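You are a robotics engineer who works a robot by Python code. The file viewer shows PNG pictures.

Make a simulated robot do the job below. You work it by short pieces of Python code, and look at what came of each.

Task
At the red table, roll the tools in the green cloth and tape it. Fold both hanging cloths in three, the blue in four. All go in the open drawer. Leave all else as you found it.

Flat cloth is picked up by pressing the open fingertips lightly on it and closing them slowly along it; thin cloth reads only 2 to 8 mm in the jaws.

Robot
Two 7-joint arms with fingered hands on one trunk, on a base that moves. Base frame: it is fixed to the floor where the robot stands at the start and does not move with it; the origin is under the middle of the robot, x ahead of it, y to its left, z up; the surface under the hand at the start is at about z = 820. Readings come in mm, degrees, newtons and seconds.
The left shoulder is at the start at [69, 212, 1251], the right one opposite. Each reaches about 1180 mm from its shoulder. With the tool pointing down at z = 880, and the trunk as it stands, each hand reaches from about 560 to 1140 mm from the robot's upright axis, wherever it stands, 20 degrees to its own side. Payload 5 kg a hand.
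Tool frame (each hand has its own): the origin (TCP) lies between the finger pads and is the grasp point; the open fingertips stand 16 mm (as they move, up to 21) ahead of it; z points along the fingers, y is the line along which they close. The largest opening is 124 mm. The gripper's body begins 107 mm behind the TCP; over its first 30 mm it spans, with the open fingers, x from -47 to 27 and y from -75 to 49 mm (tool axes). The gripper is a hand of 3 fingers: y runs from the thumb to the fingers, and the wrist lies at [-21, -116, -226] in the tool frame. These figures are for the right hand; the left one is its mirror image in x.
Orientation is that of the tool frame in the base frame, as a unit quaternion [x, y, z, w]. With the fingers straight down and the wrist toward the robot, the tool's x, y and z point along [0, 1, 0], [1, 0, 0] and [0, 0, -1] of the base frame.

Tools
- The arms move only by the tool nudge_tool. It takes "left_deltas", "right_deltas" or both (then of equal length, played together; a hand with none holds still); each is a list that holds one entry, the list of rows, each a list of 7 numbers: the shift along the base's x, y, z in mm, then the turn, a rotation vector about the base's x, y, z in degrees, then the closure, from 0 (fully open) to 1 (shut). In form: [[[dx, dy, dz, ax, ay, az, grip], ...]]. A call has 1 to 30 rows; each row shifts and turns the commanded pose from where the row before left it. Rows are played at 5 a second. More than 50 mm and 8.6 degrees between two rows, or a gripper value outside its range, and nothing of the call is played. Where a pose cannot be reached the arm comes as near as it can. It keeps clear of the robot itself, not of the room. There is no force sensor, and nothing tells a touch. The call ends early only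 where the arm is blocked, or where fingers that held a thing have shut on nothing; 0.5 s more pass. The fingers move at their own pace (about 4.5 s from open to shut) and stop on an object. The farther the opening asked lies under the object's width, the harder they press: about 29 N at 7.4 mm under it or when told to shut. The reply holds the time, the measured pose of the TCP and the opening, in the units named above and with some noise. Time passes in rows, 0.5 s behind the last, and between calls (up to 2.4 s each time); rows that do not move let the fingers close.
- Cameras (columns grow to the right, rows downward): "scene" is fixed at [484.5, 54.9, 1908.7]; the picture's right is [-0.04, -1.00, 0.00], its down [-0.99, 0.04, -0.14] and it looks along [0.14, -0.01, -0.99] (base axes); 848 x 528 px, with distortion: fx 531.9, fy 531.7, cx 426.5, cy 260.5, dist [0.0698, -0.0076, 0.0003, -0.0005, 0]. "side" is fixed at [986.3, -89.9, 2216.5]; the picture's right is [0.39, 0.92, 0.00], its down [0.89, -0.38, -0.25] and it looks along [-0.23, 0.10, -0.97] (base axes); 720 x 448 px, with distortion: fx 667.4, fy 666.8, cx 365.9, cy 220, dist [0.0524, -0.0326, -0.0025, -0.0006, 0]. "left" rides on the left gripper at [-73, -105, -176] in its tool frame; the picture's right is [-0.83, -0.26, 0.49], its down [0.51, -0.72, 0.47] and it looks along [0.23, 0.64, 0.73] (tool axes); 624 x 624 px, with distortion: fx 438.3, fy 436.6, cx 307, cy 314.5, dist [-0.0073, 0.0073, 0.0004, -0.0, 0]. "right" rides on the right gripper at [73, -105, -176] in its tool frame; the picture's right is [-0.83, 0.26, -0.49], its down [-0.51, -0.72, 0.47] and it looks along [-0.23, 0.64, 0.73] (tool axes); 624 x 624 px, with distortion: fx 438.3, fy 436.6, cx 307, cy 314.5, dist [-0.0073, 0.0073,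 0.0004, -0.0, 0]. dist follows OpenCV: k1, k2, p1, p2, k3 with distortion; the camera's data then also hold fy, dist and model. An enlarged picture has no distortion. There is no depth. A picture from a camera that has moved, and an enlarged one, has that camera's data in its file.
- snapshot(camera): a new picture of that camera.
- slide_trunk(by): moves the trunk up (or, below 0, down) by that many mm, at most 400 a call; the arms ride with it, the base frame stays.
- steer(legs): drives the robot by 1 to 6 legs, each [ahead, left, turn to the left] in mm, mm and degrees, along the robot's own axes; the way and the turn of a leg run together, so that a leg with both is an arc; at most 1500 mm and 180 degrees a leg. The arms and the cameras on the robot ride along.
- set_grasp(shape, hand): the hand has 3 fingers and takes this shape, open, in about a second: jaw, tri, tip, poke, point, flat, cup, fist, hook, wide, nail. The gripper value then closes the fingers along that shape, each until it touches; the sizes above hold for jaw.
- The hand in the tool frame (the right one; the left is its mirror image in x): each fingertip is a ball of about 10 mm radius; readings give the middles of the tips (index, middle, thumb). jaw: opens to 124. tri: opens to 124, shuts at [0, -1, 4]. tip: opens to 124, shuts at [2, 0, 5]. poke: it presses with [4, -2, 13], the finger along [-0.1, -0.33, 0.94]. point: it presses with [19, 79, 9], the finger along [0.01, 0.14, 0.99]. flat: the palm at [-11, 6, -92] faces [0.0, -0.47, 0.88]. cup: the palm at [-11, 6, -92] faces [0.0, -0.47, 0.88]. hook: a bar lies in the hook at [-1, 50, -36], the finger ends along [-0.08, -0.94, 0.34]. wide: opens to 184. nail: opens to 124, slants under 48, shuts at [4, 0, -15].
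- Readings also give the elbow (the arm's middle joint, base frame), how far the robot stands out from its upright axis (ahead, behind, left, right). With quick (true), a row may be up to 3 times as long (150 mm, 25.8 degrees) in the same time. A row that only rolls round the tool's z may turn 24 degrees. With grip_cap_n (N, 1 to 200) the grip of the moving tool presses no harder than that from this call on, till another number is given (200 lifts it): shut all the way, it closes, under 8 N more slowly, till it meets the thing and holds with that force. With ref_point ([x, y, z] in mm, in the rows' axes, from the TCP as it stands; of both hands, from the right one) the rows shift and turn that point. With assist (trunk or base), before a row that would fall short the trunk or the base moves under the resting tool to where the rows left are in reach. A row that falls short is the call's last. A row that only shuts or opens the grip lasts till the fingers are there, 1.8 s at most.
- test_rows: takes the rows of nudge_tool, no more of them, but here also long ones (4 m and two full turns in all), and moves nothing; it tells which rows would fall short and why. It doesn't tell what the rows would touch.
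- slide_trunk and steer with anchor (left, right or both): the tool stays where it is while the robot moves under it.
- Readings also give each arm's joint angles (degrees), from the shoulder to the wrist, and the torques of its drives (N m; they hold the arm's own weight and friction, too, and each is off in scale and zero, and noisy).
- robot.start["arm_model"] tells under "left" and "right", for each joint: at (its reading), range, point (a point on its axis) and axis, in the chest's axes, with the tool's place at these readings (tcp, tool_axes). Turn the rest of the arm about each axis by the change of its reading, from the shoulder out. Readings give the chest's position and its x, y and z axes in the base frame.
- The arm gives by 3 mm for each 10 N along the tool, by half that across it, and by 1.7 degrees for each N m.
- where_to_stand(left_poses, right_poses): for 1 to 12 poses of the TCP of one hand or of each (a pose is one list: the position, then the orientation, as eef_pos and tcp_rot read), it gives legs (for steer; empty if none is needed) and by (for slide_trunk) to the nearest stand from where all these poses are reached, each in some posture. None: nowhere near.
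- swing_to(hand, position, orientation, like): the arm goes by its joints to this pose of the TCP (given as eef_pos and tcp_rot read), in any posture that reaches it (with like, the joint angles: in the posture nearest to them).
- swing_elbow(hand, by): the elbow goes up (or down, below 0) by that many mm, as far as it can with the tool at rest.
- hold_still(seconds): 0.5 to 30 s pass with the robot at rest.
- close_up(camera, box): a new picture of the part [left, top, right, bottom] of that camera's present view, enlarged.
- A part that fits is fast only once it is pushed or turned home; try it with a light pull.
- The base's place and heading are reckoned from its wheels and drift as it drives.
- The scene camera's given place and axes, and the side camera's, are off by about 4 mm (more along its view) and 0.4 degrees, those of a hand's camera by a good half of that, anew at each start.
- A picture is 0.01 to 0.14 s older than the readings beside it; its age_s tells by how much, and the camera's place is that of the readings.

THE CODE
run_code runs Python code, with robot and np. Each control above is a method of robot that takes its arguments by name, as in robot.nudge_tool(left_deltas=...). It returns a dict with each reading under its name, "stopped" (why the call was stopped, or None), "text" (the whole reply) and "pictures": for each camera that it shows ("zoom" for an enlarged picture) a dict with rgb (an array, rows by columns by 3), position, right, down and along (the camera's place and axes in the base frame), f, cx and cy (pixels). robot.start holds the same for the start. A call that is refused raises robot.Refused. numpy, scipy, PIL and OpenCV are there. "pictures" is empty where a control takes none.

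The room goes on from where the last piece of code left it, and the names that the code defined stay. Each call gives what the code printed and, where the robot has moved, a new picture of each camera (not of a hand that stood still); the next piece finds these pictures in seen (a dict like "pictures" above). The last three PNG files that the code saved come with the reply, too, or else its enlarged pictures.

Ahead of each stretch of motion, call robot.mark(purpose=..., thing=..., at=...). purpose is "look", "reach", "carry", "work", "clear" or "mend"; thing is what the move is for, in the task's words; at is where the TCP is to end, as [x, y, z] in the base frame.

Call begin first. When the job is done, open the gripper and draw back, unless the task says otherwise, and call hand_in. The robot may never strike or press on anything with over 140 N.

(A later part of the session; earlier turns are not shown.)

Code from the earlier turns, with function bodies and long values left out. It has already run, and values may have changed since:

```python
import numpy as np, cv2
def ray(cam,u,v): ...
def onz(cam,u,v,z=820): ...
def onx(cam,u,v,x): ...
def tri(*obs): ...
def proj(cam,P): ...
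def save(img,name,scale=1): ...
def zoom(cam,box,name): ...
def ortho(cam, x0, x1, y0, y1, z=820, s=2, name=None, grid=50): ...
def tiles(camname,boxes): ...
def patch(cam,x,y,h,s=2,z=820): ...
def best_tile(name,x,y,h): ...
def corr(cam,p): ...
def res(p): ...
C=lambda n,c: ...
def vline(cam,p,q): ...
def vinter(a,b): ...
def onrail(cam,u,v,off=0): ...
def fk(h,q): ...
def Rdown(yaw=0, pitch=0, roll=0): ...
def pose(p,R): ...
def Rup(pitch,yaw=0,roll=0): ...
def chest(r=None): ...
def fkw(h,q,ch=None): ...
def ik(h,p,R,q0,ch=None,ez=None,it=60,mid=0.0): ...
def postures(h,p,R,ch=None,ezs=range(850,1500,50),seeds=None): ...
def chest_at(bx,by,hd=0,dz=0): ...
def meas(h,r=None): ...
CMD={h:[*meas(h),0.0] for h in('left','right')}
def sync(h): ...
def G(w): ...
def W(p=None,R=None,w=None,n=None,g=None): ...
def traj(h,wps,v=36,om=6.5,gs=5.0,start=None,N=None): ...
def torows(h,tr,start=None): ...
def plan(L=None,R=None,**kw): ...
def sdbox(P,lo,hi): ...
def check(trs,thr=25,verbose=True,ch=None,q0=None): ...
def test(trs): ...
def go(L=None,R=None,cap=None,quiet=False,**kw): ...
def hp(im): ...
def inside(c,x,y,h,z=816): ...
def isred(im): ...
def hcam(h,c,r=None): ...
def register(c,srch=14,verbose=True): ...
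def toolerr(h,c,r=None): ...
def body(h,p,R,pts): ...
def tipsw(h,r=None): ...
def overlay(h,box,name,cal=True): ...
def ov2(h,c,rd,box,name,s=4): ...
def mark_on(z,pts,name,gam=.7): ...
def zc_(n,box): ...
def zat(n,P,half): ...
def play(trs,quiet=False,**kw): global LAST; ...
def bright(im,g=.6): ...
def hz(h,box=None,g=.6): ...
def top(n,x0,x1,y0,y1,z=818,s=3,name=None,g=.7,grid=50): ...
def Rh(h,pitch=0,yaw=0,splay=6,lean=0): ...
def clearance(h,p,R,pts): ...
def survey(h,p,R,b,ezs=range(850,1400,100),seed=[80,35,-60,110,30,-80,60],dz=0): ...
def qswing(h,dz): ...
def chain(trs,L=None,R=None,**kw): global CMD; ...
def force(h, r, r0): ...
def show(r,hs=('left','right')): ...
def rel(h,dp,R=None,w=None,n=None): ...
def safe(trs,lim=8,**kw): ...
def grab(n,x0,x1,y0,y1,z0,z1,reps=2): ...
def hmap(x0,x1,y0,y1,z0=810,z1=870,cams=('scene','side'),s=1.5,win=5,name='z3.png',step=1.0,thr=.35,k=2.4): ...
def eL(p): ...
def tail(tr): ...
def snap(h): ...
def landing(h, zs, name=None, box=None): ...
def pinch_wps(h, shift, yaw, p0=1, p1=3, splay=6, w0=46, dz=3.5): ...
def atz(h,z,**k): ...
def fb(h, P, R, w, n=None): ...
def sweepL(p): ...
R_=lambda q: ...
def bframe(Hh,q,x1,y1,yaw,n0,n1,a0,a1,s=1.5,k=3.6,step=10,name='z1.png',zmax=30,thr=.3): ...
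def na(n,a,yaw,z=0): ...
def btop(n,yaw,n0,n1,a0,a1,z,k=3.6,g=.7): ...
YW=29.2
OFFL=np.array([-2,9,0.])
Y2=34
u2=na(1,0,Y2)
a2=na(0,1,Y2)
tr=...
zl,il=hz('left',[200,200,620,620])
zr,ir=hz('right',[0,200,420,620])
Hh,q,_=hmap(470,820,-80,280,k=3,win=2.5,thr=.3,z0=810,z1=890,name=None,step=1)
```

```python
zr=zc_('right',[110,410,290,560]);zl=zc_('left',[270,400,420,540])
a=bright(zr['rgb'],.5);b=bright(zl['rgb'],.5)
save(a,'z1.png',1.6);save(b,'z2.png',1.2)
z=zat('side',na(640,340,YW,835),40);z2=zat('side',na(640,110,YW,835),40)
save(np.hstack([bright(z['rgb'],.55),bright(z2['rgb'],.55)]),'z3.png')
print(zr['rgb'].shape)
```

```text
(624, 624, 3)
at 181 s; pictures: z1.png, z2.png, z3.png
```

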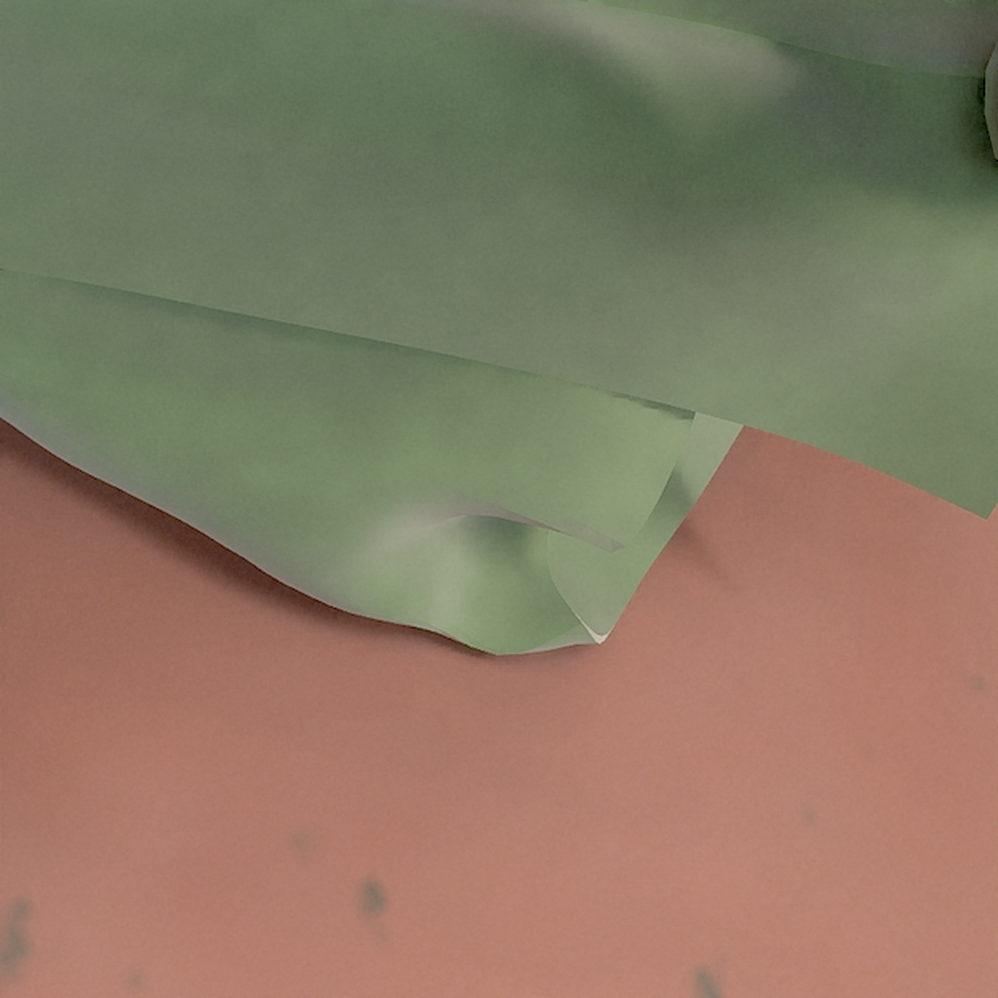

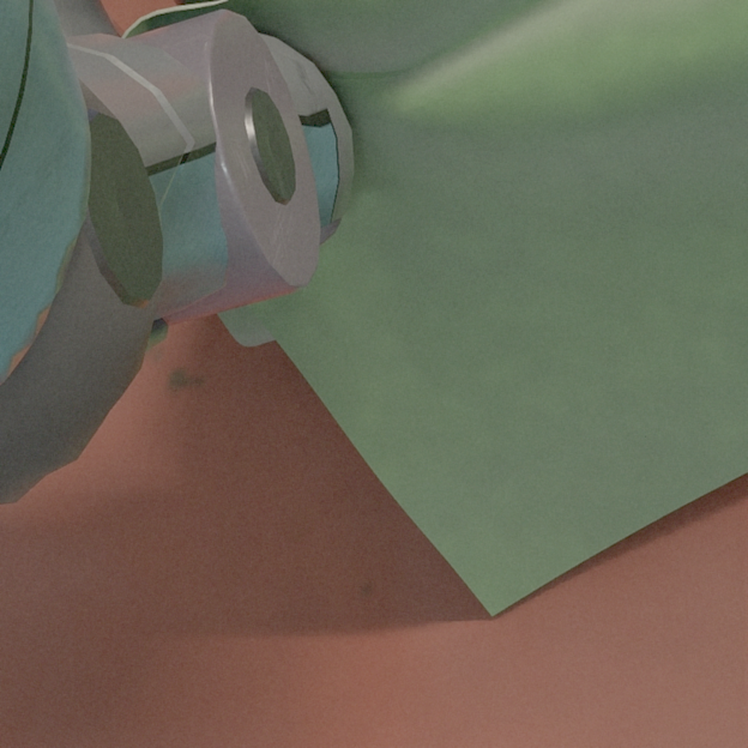

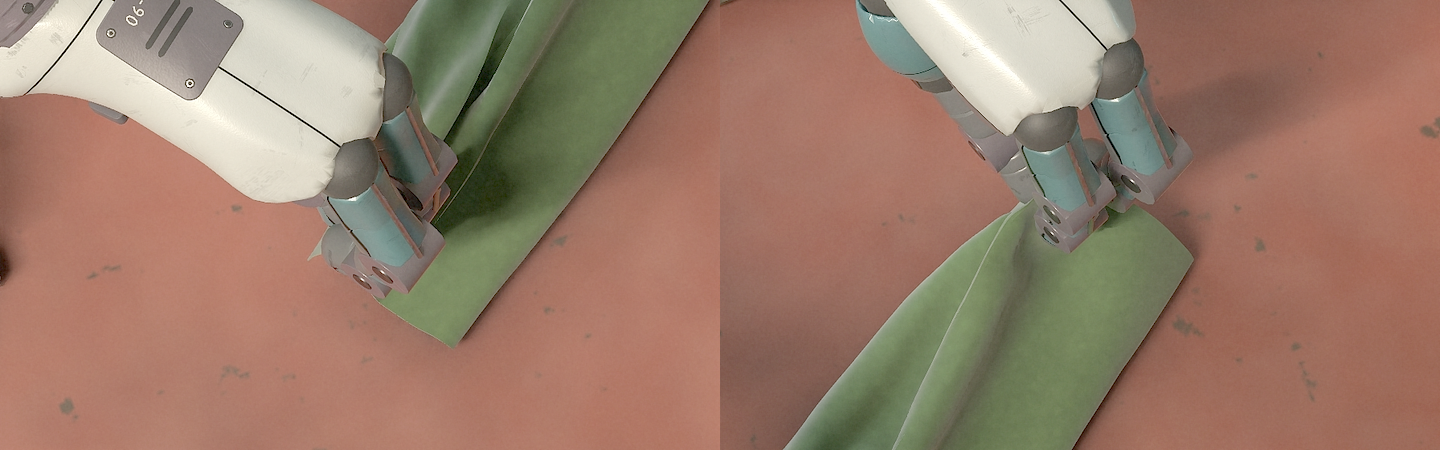

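```python
def tona(p,yaw=YW):
    c,s_=np.cos(np.radians(yaw)),np.sin(np.radians(yaw));return np.array([p[0]*c+p[1]*s_,p[0]*s_-p[1]*c,p[2]])
print(tona(CMD['left'][0]-OFFL),tona(CMD['right'][0]))
aL=118;aR=340
NL=lambda n,z,a=aL:na(n,a,YW,z)+OFFL
NR=lambda n,z,a=aR:na(n,a,YW,z)
robot.mark(purpose='work',thing='green cloth',at=NL(750,848).tolist())
L=[W(NL(672,893),Rh('left',16,YW),n=4),W(NL(715,882),Rh('left',8,YW),n=4),W(NL(742,862),Rh('left',2,YW),n=3),W(NL(750,846),Rh('left',0,YW),n=3)]
R=[W(NR(690,900),Rh('right',20,YW),n=4),W(NR(738,895),Rh('right',16,YW),n=4),W(NR(772,880),Rh('right',12,YW),n=3),W(NR(790,866,338),Rh('right',10,YW),n=3)]
tr=plan(L=L,R=R);safe(tr);r=play(tr)
zl,il=hz('left',[200,200,620,620]);zr,ir=hz('right',[0,200,420,620]);save(np.hstack([il,ir]),'z1.png')
save(np.vstack([btop(n,YW,580,840,60,390,830,k=3.0) for n in('scene','side')]),'z2.png')
```

```text
[631.63624443 117.32105505 885.5       ] [640.0305772  338.72954983 887.5       ]
left N 14 near: {} unreach [] elbow [ 416.  619. 1230.] q [ 115.   26. -110.   94.   49.  -75.  105.]
right N 14 near: {} unreach [] elbow [ 343. -210. 1057.] q [ 86.  32. -59.  71.  65. -47.  -6.]
arm-arm (66, 'cam', 'cam', 13)
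left t 184.8 p [711.4 270.9 845.1] err [ 1.1 -1.  -0.9] rerr [-0.  -0.3  0.1] w 3.9 elbow [ 416.  618. 1229.]
    q [115, 26, -110, 94, 48, -75, 105] tips [[-9.1, 10.5, 3.5], [14.6, 4.6, 1.5], [-1.3, -6.9, 1.9]] tq [56.8, 0.77, 13.38, -0.39, -0.83, -0.1, -0.32]
right t 184.8 p [855.   90.7 865.3] err [ 0.5  0.3 -0.7] rerr [ 0.  -0.  -0.2] w 0.5 elbow [ 343. -210. 1056.]
    q [86, 32, -59, 71, 65, -47, -6] tips [[5.9, 12.5, 4.9], [-16.4, 4.1, 3.0], [-2.3, -2.1, 1.4]] tq [39.92, 7.5, 13.59, 10.71, 0.26, 1.91, 0.18]
at 185 s; pictures: scene, right, left, side, z1.png, z2.png
```

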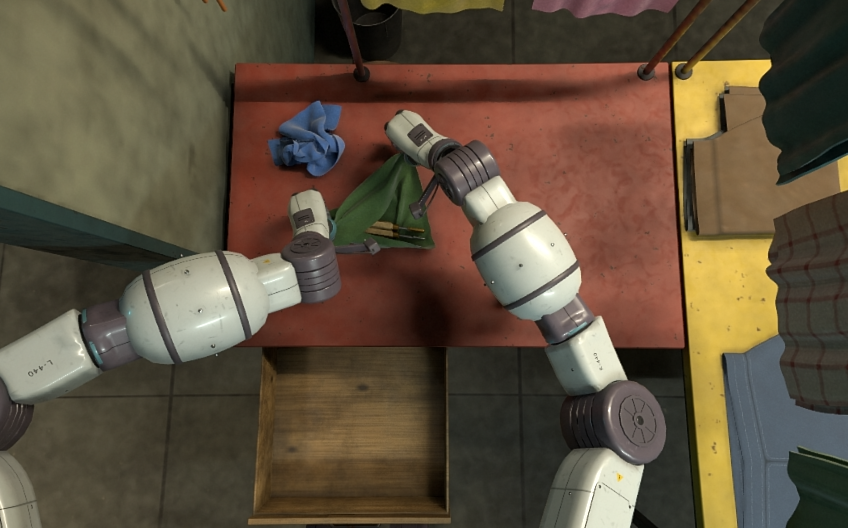

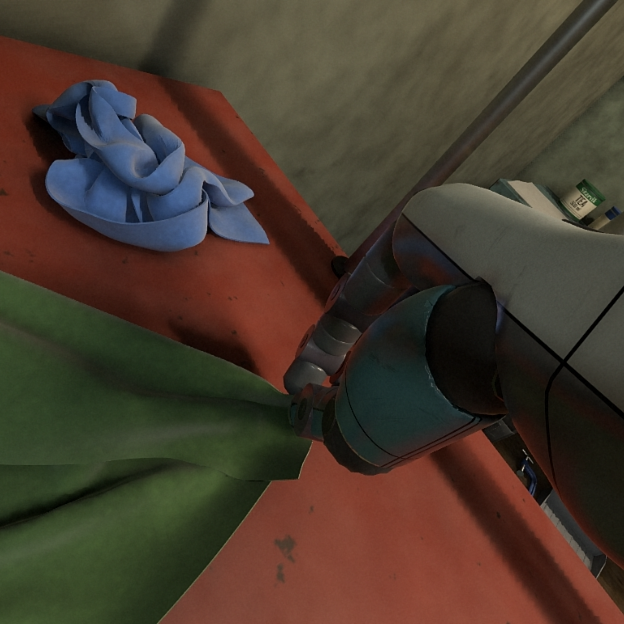

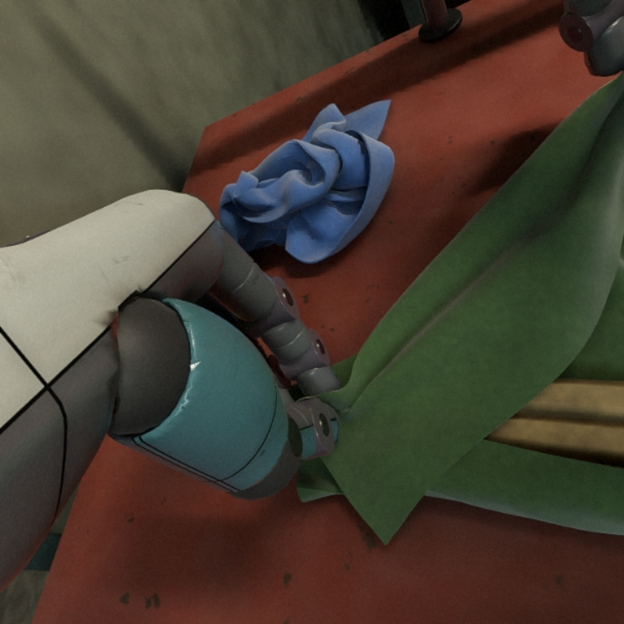

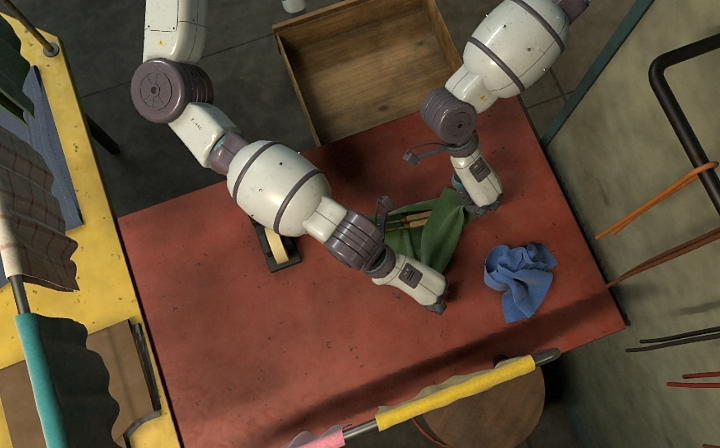

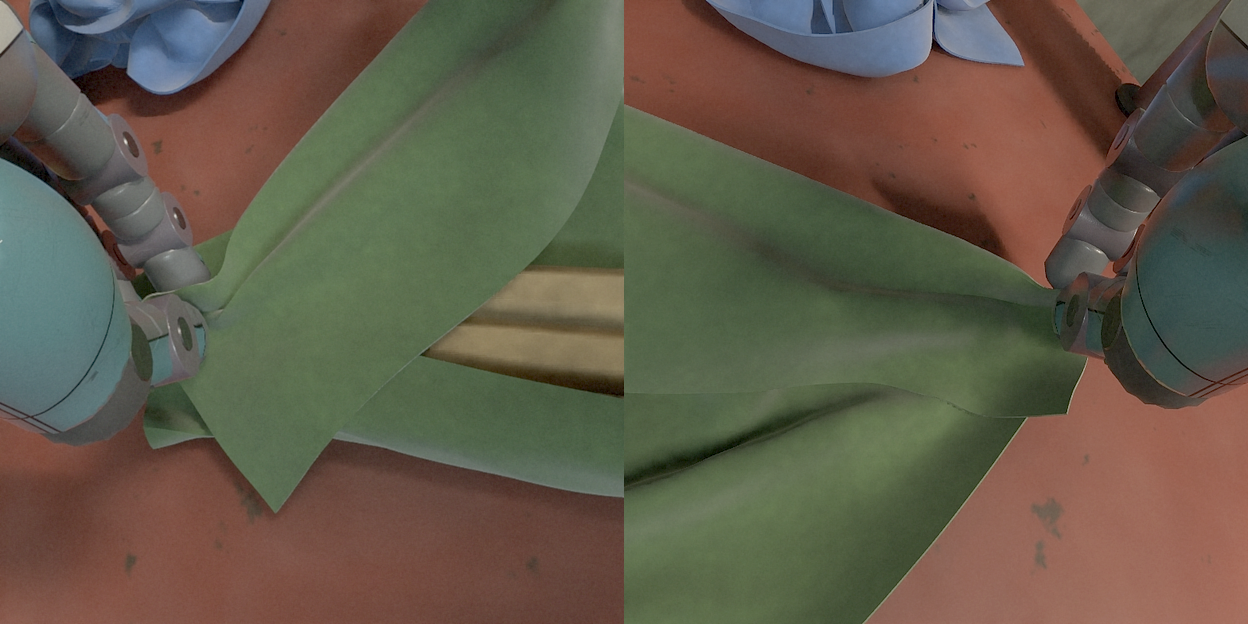

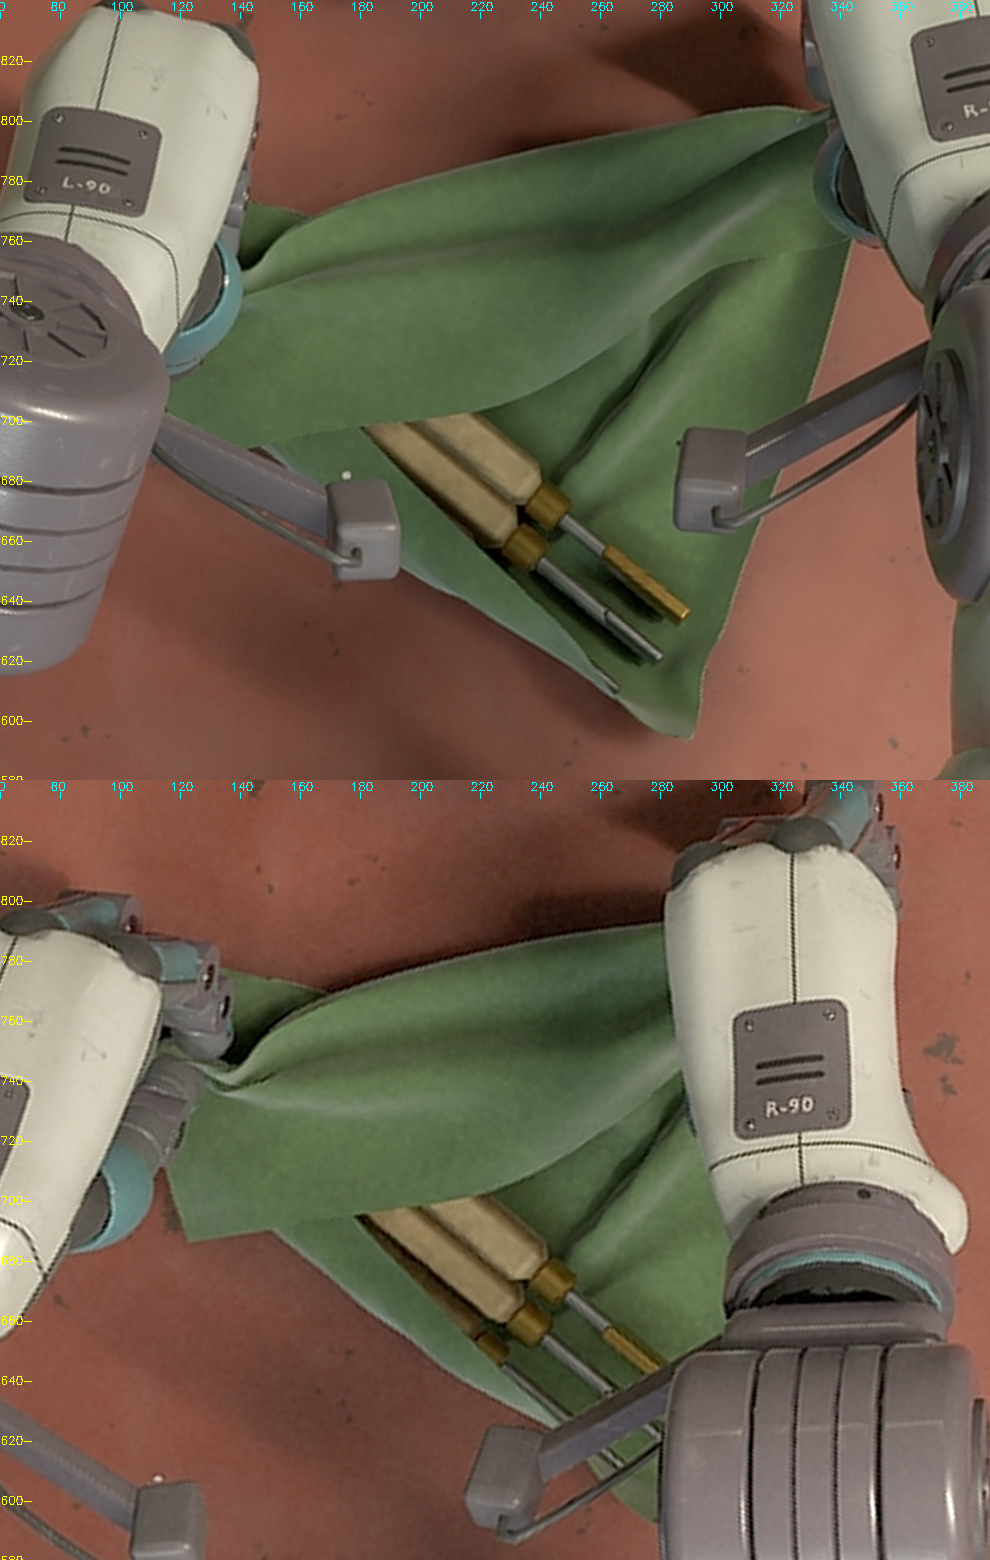

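```python
a=top('scene',620,900,0,330,z=825,s=3)
b=top('side',620,900,0,330,z=825,s=3)
save(a,'z1.png');save(b,'z2.png')
Hh,q,_=hmap(620,900,0,330,k=3,win=2.5,thr=.3,z1=875)
```

```text
at 185 s; pictures: z1.png, z2.png, z3.png
```

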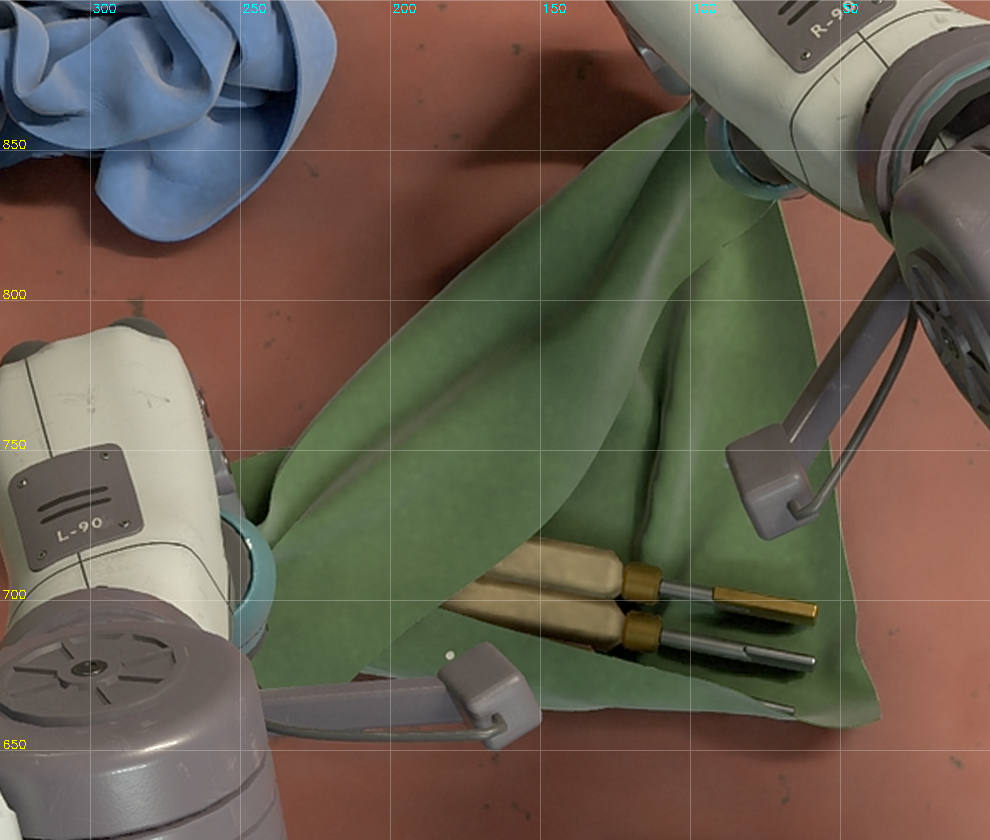

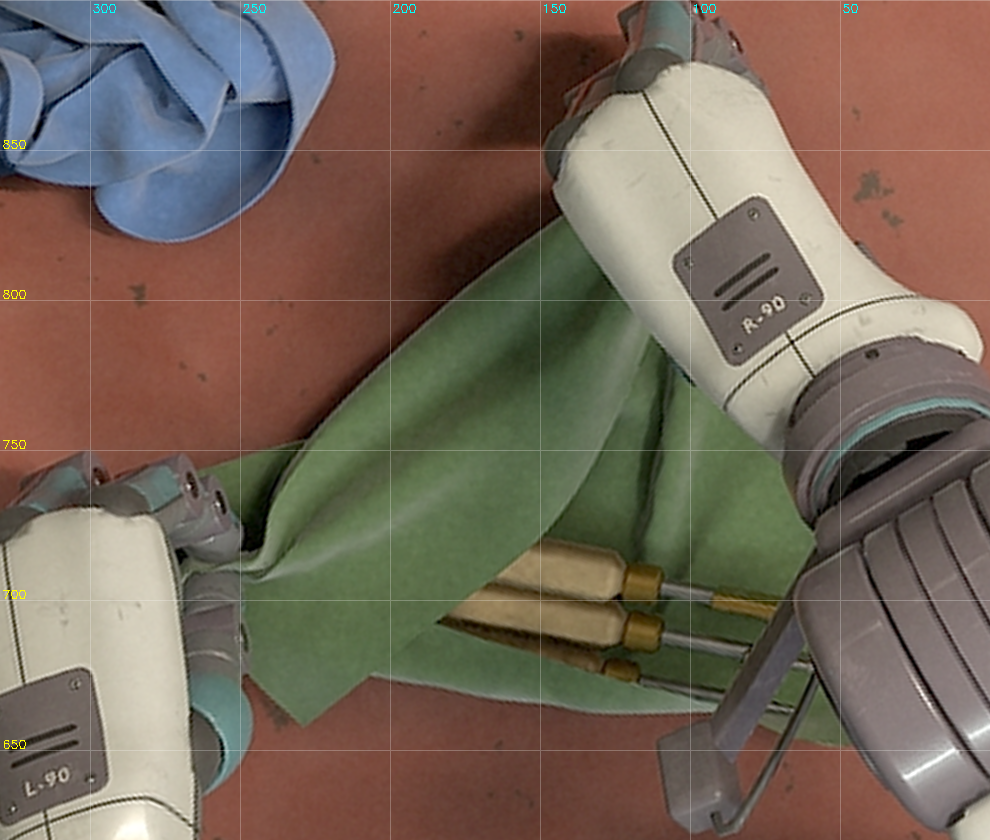

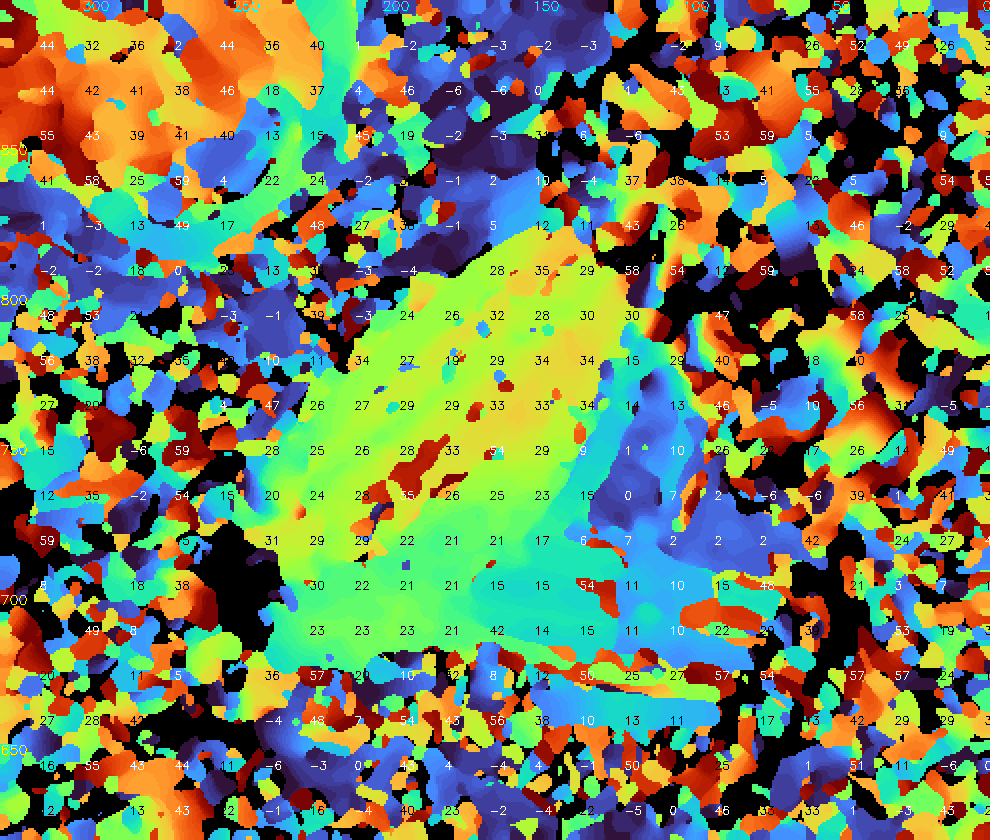

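```python
robot.mark(purpose='mend',thing='green cloth',at=[815,84,840])
L=[W([688,268,854],Rh('left',4,16),n=3),W([661,265,850],Rh('left',8,4),n=3),W(None,None,n=1)]
R=[W([838,87,856],Rh('right',8,24),n=3),W([817,86,841],Rh('right',4,18),n=3),W(None,None,28,n=5),rel('right',[0,0,0],None,n=0) if False else W([817,84,885],Rh('right',10,14),34,n=3)]
tr=plan(L=L,R=R);safe(tr);r=play(tr)
robot.mark(purpose='reach',thing='green cloth',at=[700,42,865])
tr=plan(R=[W([745,50,892],Rh('right',16,4),42,n=4),W([696,40,868],Rh('right',20,0),44,n=4)]);safe(tr);r=play(tr)
print(tipsw('right').round(1))
zr,ir=landing('right',817,box=[40,200,460,620]);zl,il=hz('left',[200,200,620,620]);save(np.hstack([il,ir]),'z1.png')
save(np.vstack([top(n,600,880,-10,320,z=822,s=2.7) for n in('scene','side')]),'z2.png')
```

```text
left N 14 near: {} unreach [] elbow [ 391.  672. 1242.] q [ 117.   33. -115.  108.   32.  -64.   97.]
right N 14 near: {} unreach [] elbow [ 319. -240. 1050.] q [ 83.  36. -59.  85.  45. -53.  24.]
arm-arm (66, 'cam', 'cam', 1)
left t 188.0 p [661.3 265.1 848.8] err [ 0.3  0.1 -1.2] rerr [-0.1  0.3  0.1] w 3.9 elbow [ 392.  671. 1241.]
    q [117, 32, -115, 108, 33, -64, 97] tips [[-9.1, 11.9, 3.6], [14.6, 4.6, 1.5], [-1.3, -6.9, 1.9]] tq [52.17, -0.7, 13.34, 0.61, -0.73, -0.02, -0.31]
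right t 188.0 p [817.   83.9 884.2] err [ 0.  -0.1 -0.8] rerr [-0.2  0.   0.1] w 33.3 elbow [ 320. -240. 1050.]
    q [84, 36, -59, 85, 44, -54, 24] tips [[8.6, 26.9, 5.1], [-16.0, 26.4, 4.7], [-0.1, -28.0, 4.2]] tq [37.54, 6.77, 13.88, 9.32, -0.09, 1.54, 0.07]
right N 8 near: {} unreach [] elbow [ 211. -316. 1007.] q [ 67.  48. -54. 111.  15. -60.  54.]
arm-arm (53, 'cam', 'cam', 6)
right t 190.0 p [695.8  40.4 868. ] err [-0.2  0.4  0. ] rerr [ 0.1 -0.2 -0.1] w 44.7 elbow [ 211. -317. 1008.]
    q [67, 48, -54, 111, 14, -59, 55] tips [[9.5, 31.9, 5.0], [-16.7, 31.8, 5.3], [-0.6, -32.3, 2.5]] tq [28.69, 14.49, 14.17, 11.06, -1.07, 1.07, 0.14]
[[726.4  53.1 874. ]
 [728.9  27.1 874.5]
 [666.6  36.5 854.6]]
at 190 s; pictures: scene, right, left, side, z1.png, z2.png
```

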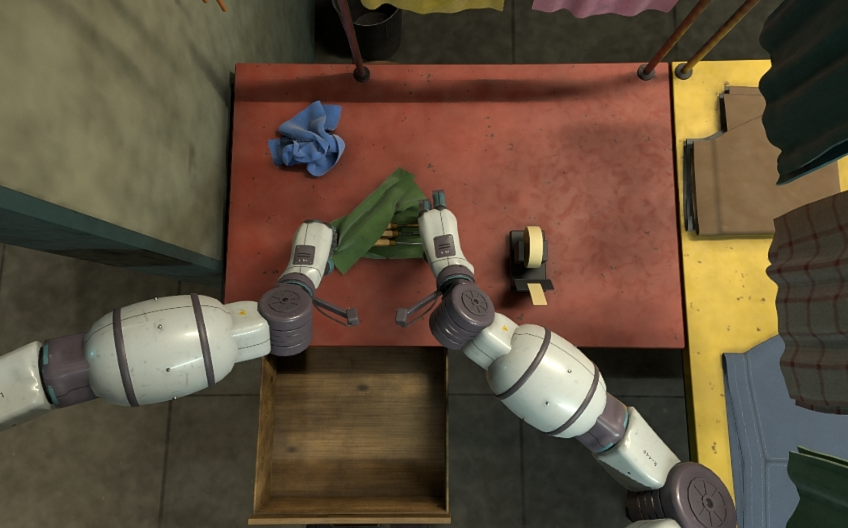

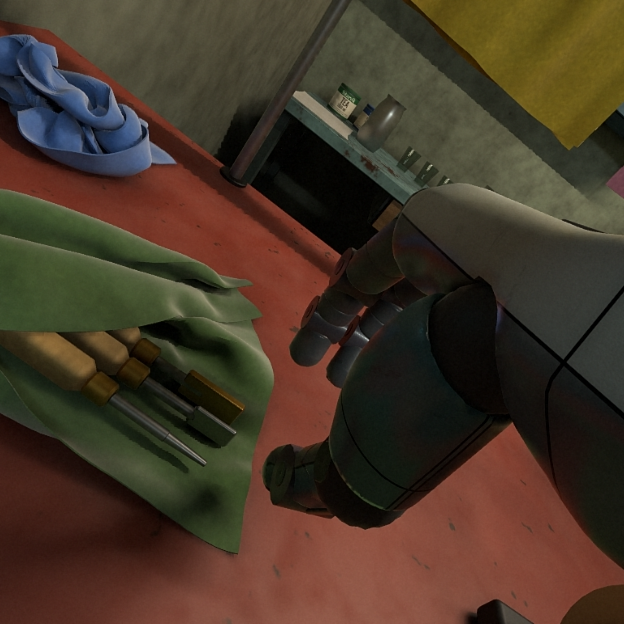

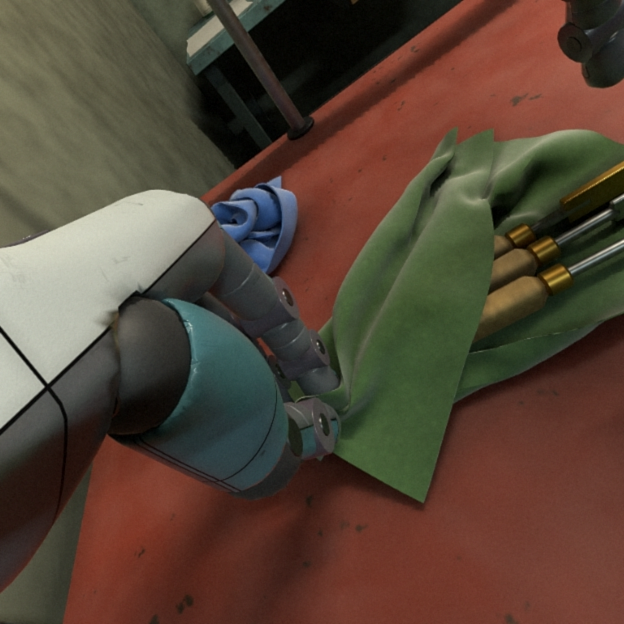

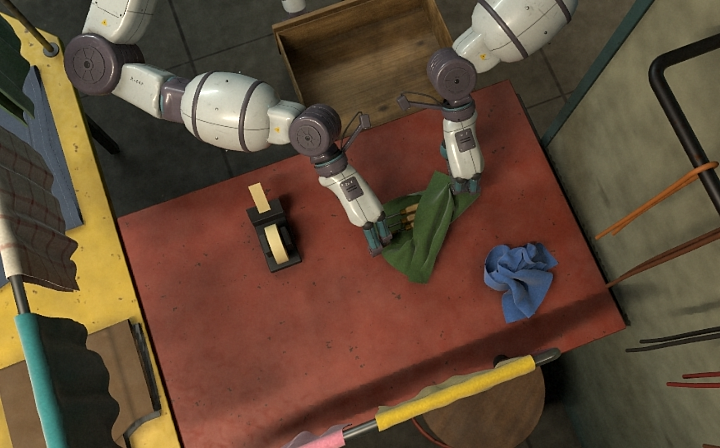

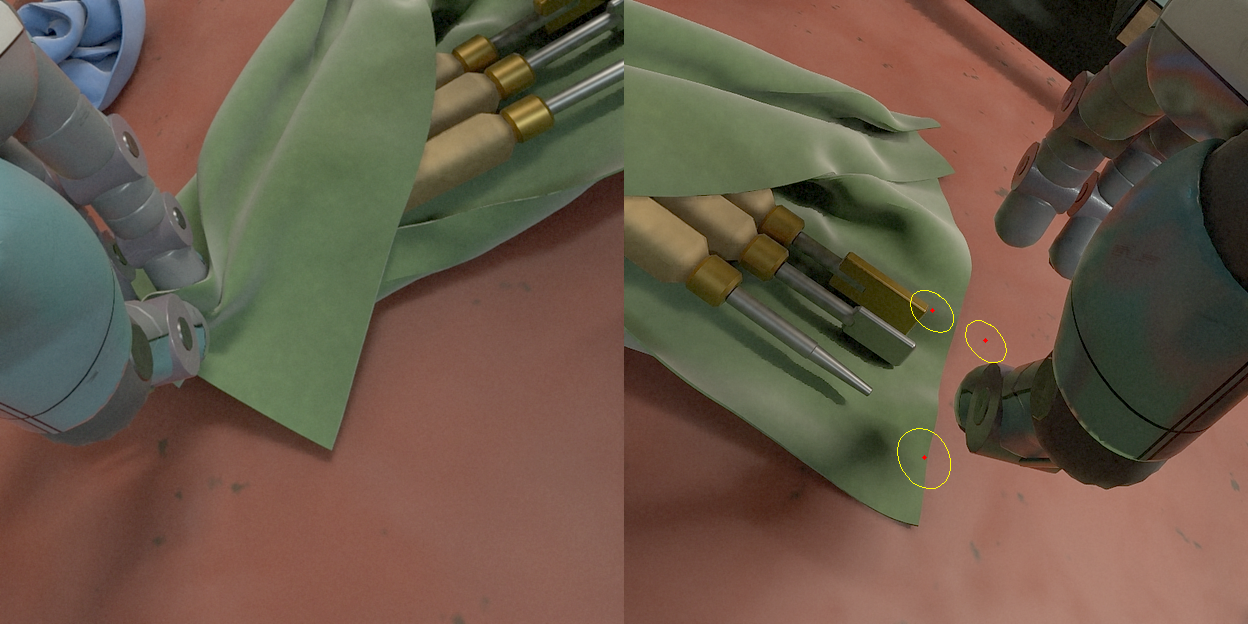

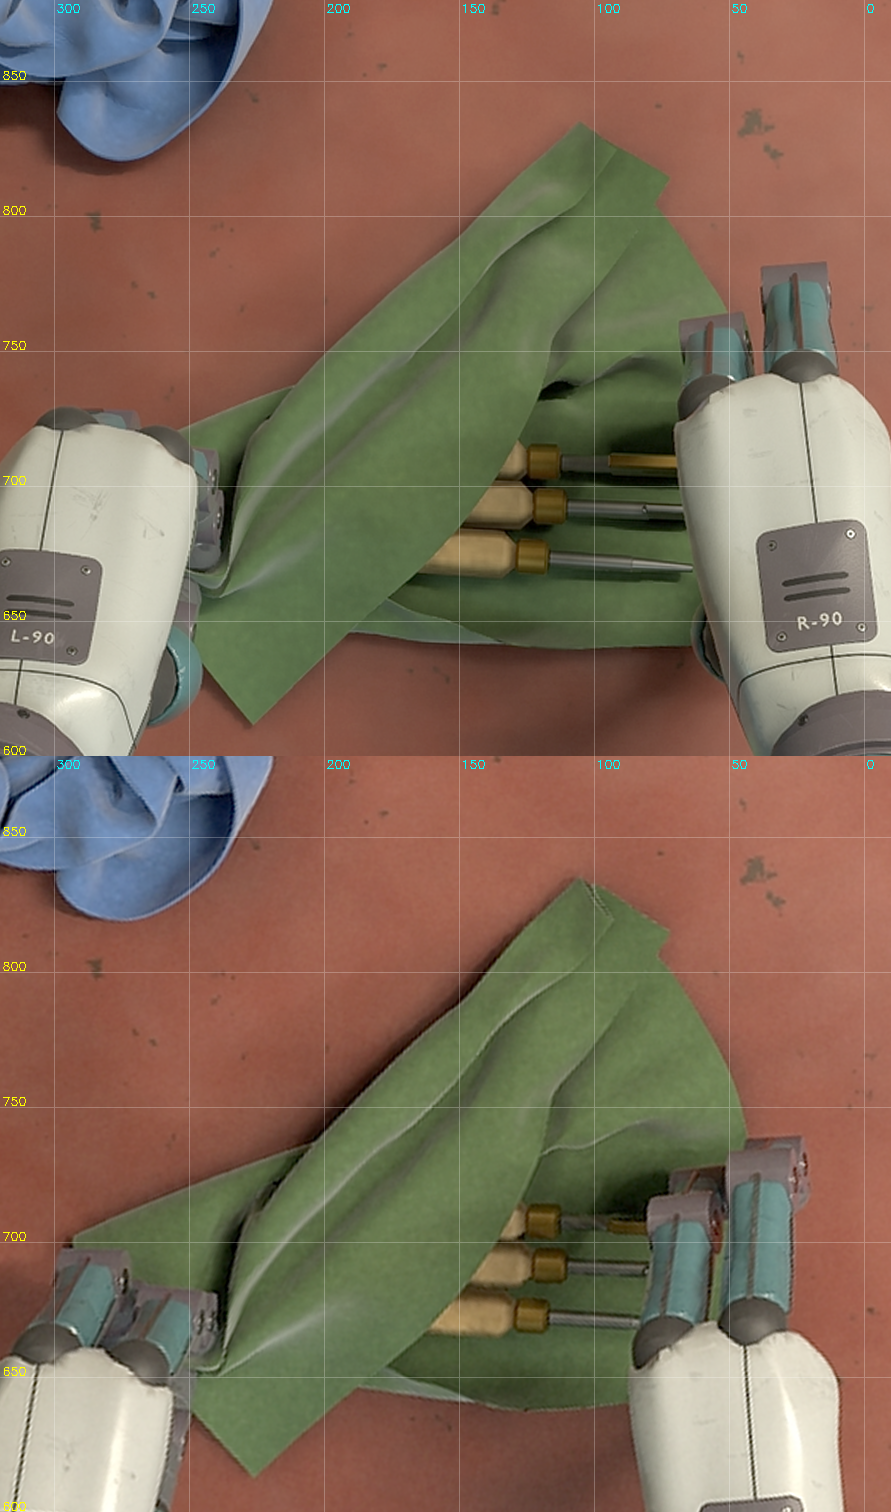

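```python
robot.mark(purpose='mend',thing='green cloth',at=[628,262,838])
L=[W([640,263,848],Rh('left',8,2),n=2),W([626,262,837],Rh('left',5,0),n=2),W(None,None,30,n=6),W([622,258,866],Rh('left',6,0),38,n=3),W([600,238,872],Rh('left',4,0),44,n=2)]
R=[W(None,None,n=8),W([770,70,892],Rh('right',12,22),52,n=7)]
tr=plan(L=L,R=R);safe(tr);r=play(tr)
zr,ir=landing('right',817,box=[40,200,460,620]);zl,il=landing('left',817,box=[200,200,620,620]);save(np.hstack([il,ir]),'z1.png')
save(np.vstack([top(n,550,860,-10,320,z=822,s=2.5) for n in('scene','side')]),'z2.png')
```

```text
left N 15 near: {} unreach [] elbow [ 392.  672. 1261.] q [ 119.   33. -115.  115.   37.  -66.   96.]
right N 15 near: {} unreach [] elbow [ 287. -291. 1069.] q [ 83.  44. -62.  93.  52. -48.  19.]
arm-arm (55, 'cam', 'cam', 0)
left t 194.2 p [600.7 237.5 870.4] err [ 0.7 -0.5 -1.6] rerr [-0.1  0.1  0.2] w 41.6 elbow [ 393.  671. 1260.]
    q [119, 32, -115, 115, 38, -66, 96] tips [[-9.2, 30.8, 4.5], [15.0, 32.0, 5.2], [1.5, -33.3, 4.1]] tq [49.44, -0.61, 13.22, 0.76, -0.78, 0.13, -0.29]
right t 194.2 p [769.6  70.1 890.9] err [-0.4  0.1 -1.1] rerr [-0.2  0.1  0. ] w 51.7 elbow [ 287. -291. 1068.]
    q [84, 44, -62, 93, 52, -48, 19] tips [[8.9, 35.8, 5.3], [-16.1, 35.5, 4.9], [0.1, -37.8, 3.4]] tq [34.16, 10.54, 15.81, 9.39, -0.08, 1.8, 0.15]
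at 194 s; pictures: scene, right, left, side, z1.png, z2.png
```

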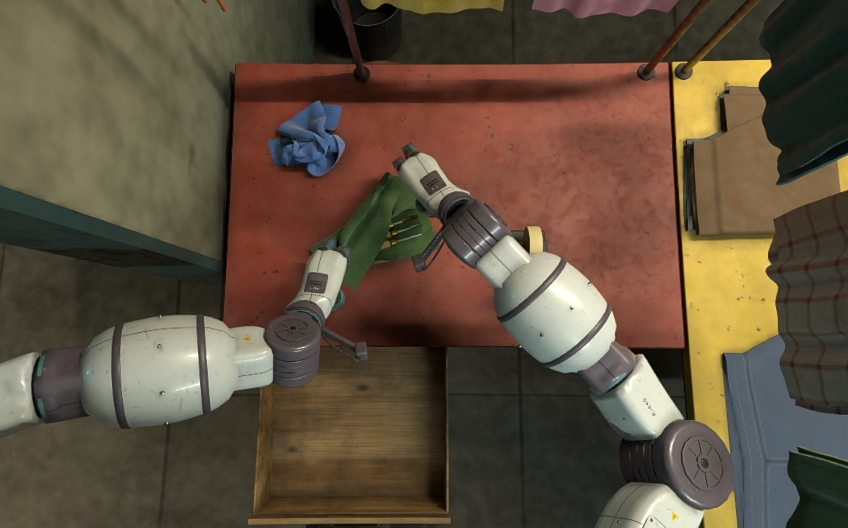

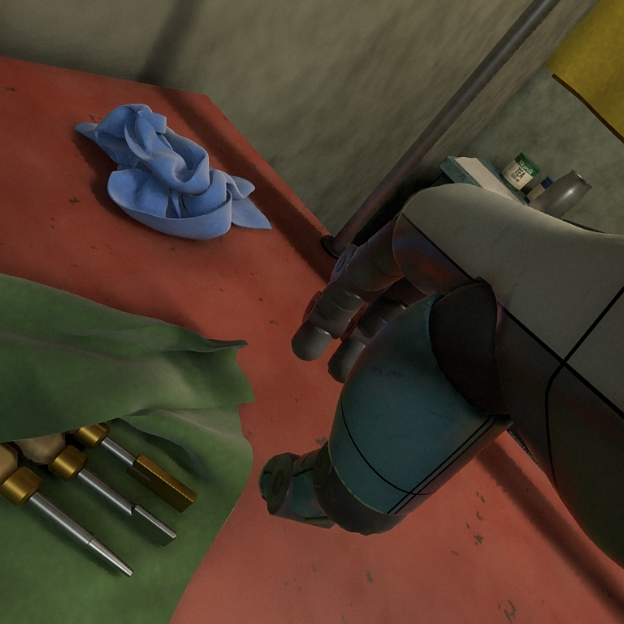

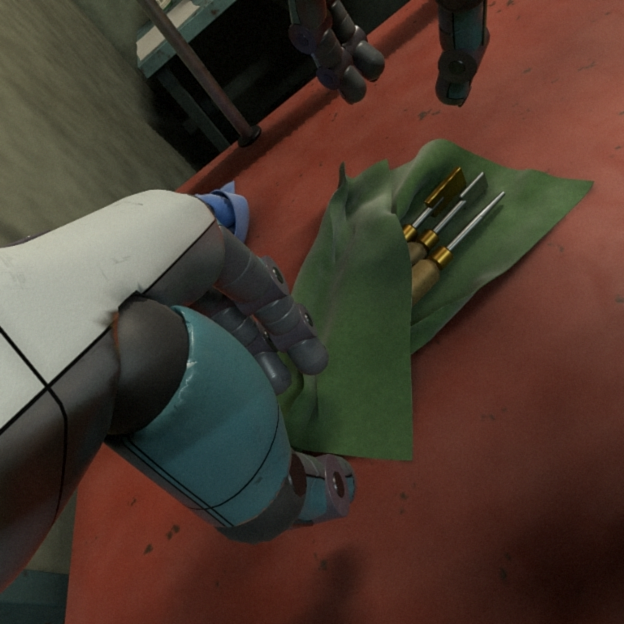

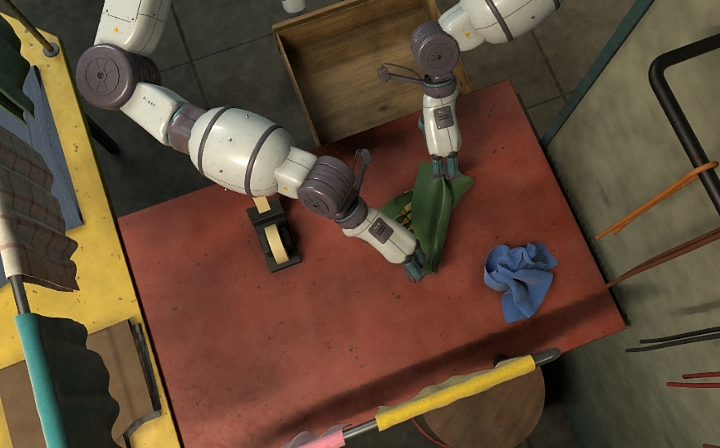

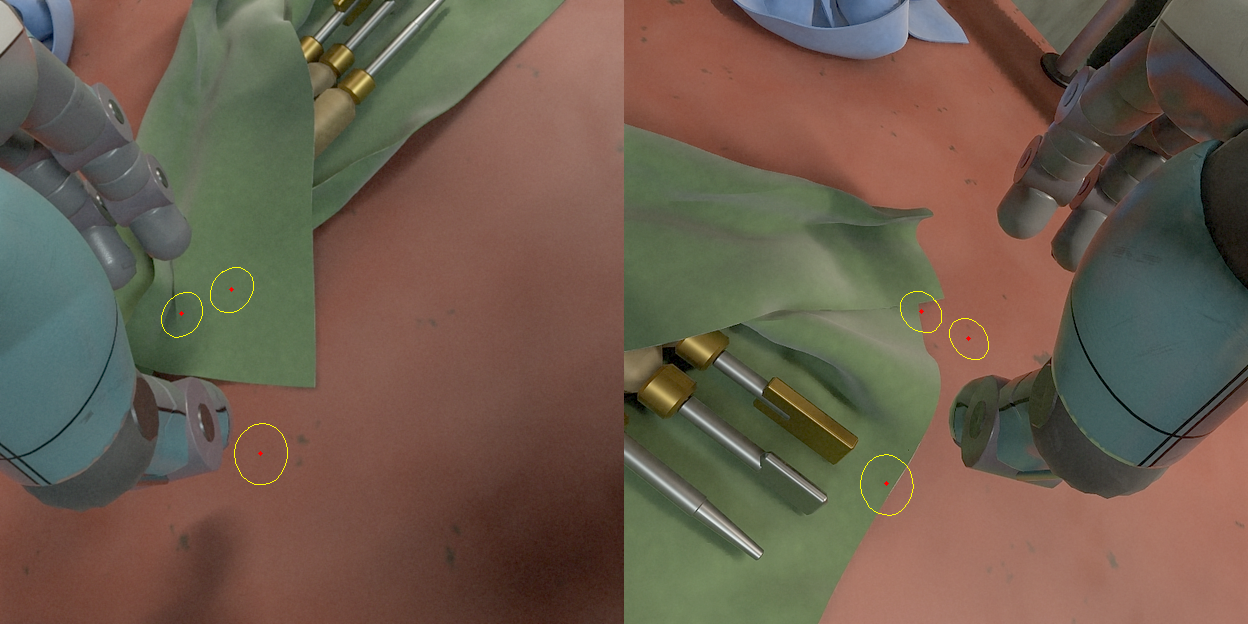

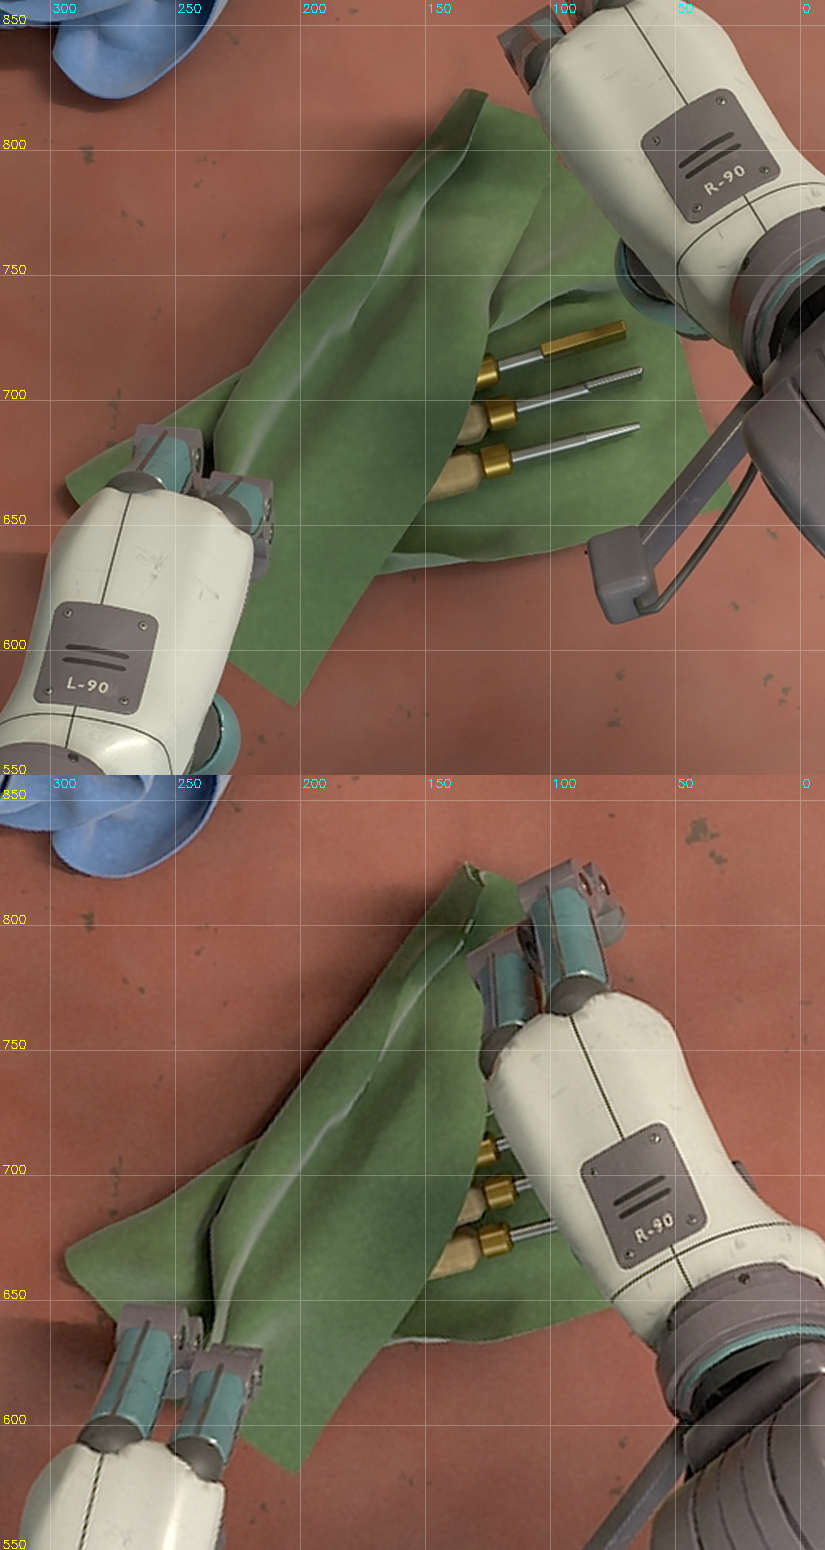

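```python
robot.mark(purpose='reach',thing='green cloth',at=[601,218,831])
tr=plan(L=[W([601,217,850],Rh('left',1.5,15,splay=0),38,n=4)],R=[W([799,127,862],Rh('right',-1,48,splay=0),44,n=4)]);safe(tr);r=play(tr)
print(tipsw('left').round(1));print(tipsw('right').round(1))
zl,il=landing('left',816,box=[190,270,500,580]);zr,ir=landing('right',819,box=[120,250,430,560]);save(np.hstack([il,ir]),'z1.png')
```

```text
left N 4 near: {} unreach [] elbow [ 418.  615. 1232.] q [ 115.   25. -112.  110.   43.  -81.  112.]
right N 4 near: {} unreach [] elbow [ 363. -204. 1090.] q [ 92.  31. -68.  72.  76. -57. -14.]
arm-arm (104, 'palm', 'cam', 3)
left t 196.1 p [602.5 217.4 849. ] err [ 1.5  0.4 -1. ] rerr [-0.1 -0.2 -0. ] w 37.7 elbow [ 417.  616. 1230.]
    q [115, 25, -112, 110, 43, -81, 112] tips [[-8.4, 29.2, 5.1], [15.4, 29.8, 5.2], [-0.1, -29.7, 4.5]] tq [51.57, 0.3, 13.75, 1.11, -0.83, -0.06, -0.23]
right t 196.1 p [798.9 126.8 861.7] err [-0.1 -0.2 -0.3] rerr [ 0.1 -0.1  0.1] w 45.0 elbow [ 362. -202. 1085.]
    q [91, 31, -67, 72, 76, -57, -15] tips [[8.4, 31.8, 4.7], [-15.1, 31.8, 4.1], [-0.1, -33.1, 3.5]] tq [39.59, 3.72, 14.51, 8.67, 0.46, 1.44, 0.04]
[[633.  216.8 844.8]
 [627.5 240.  844.6]
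 [574.  209.7 843.6]]
[[813.9 156.  856.5]
 [831.3 140.3 857.1]
 [776.8 102.1 858.7]]
at 196 s; pictures: scene, right, left, side, z1.png
```

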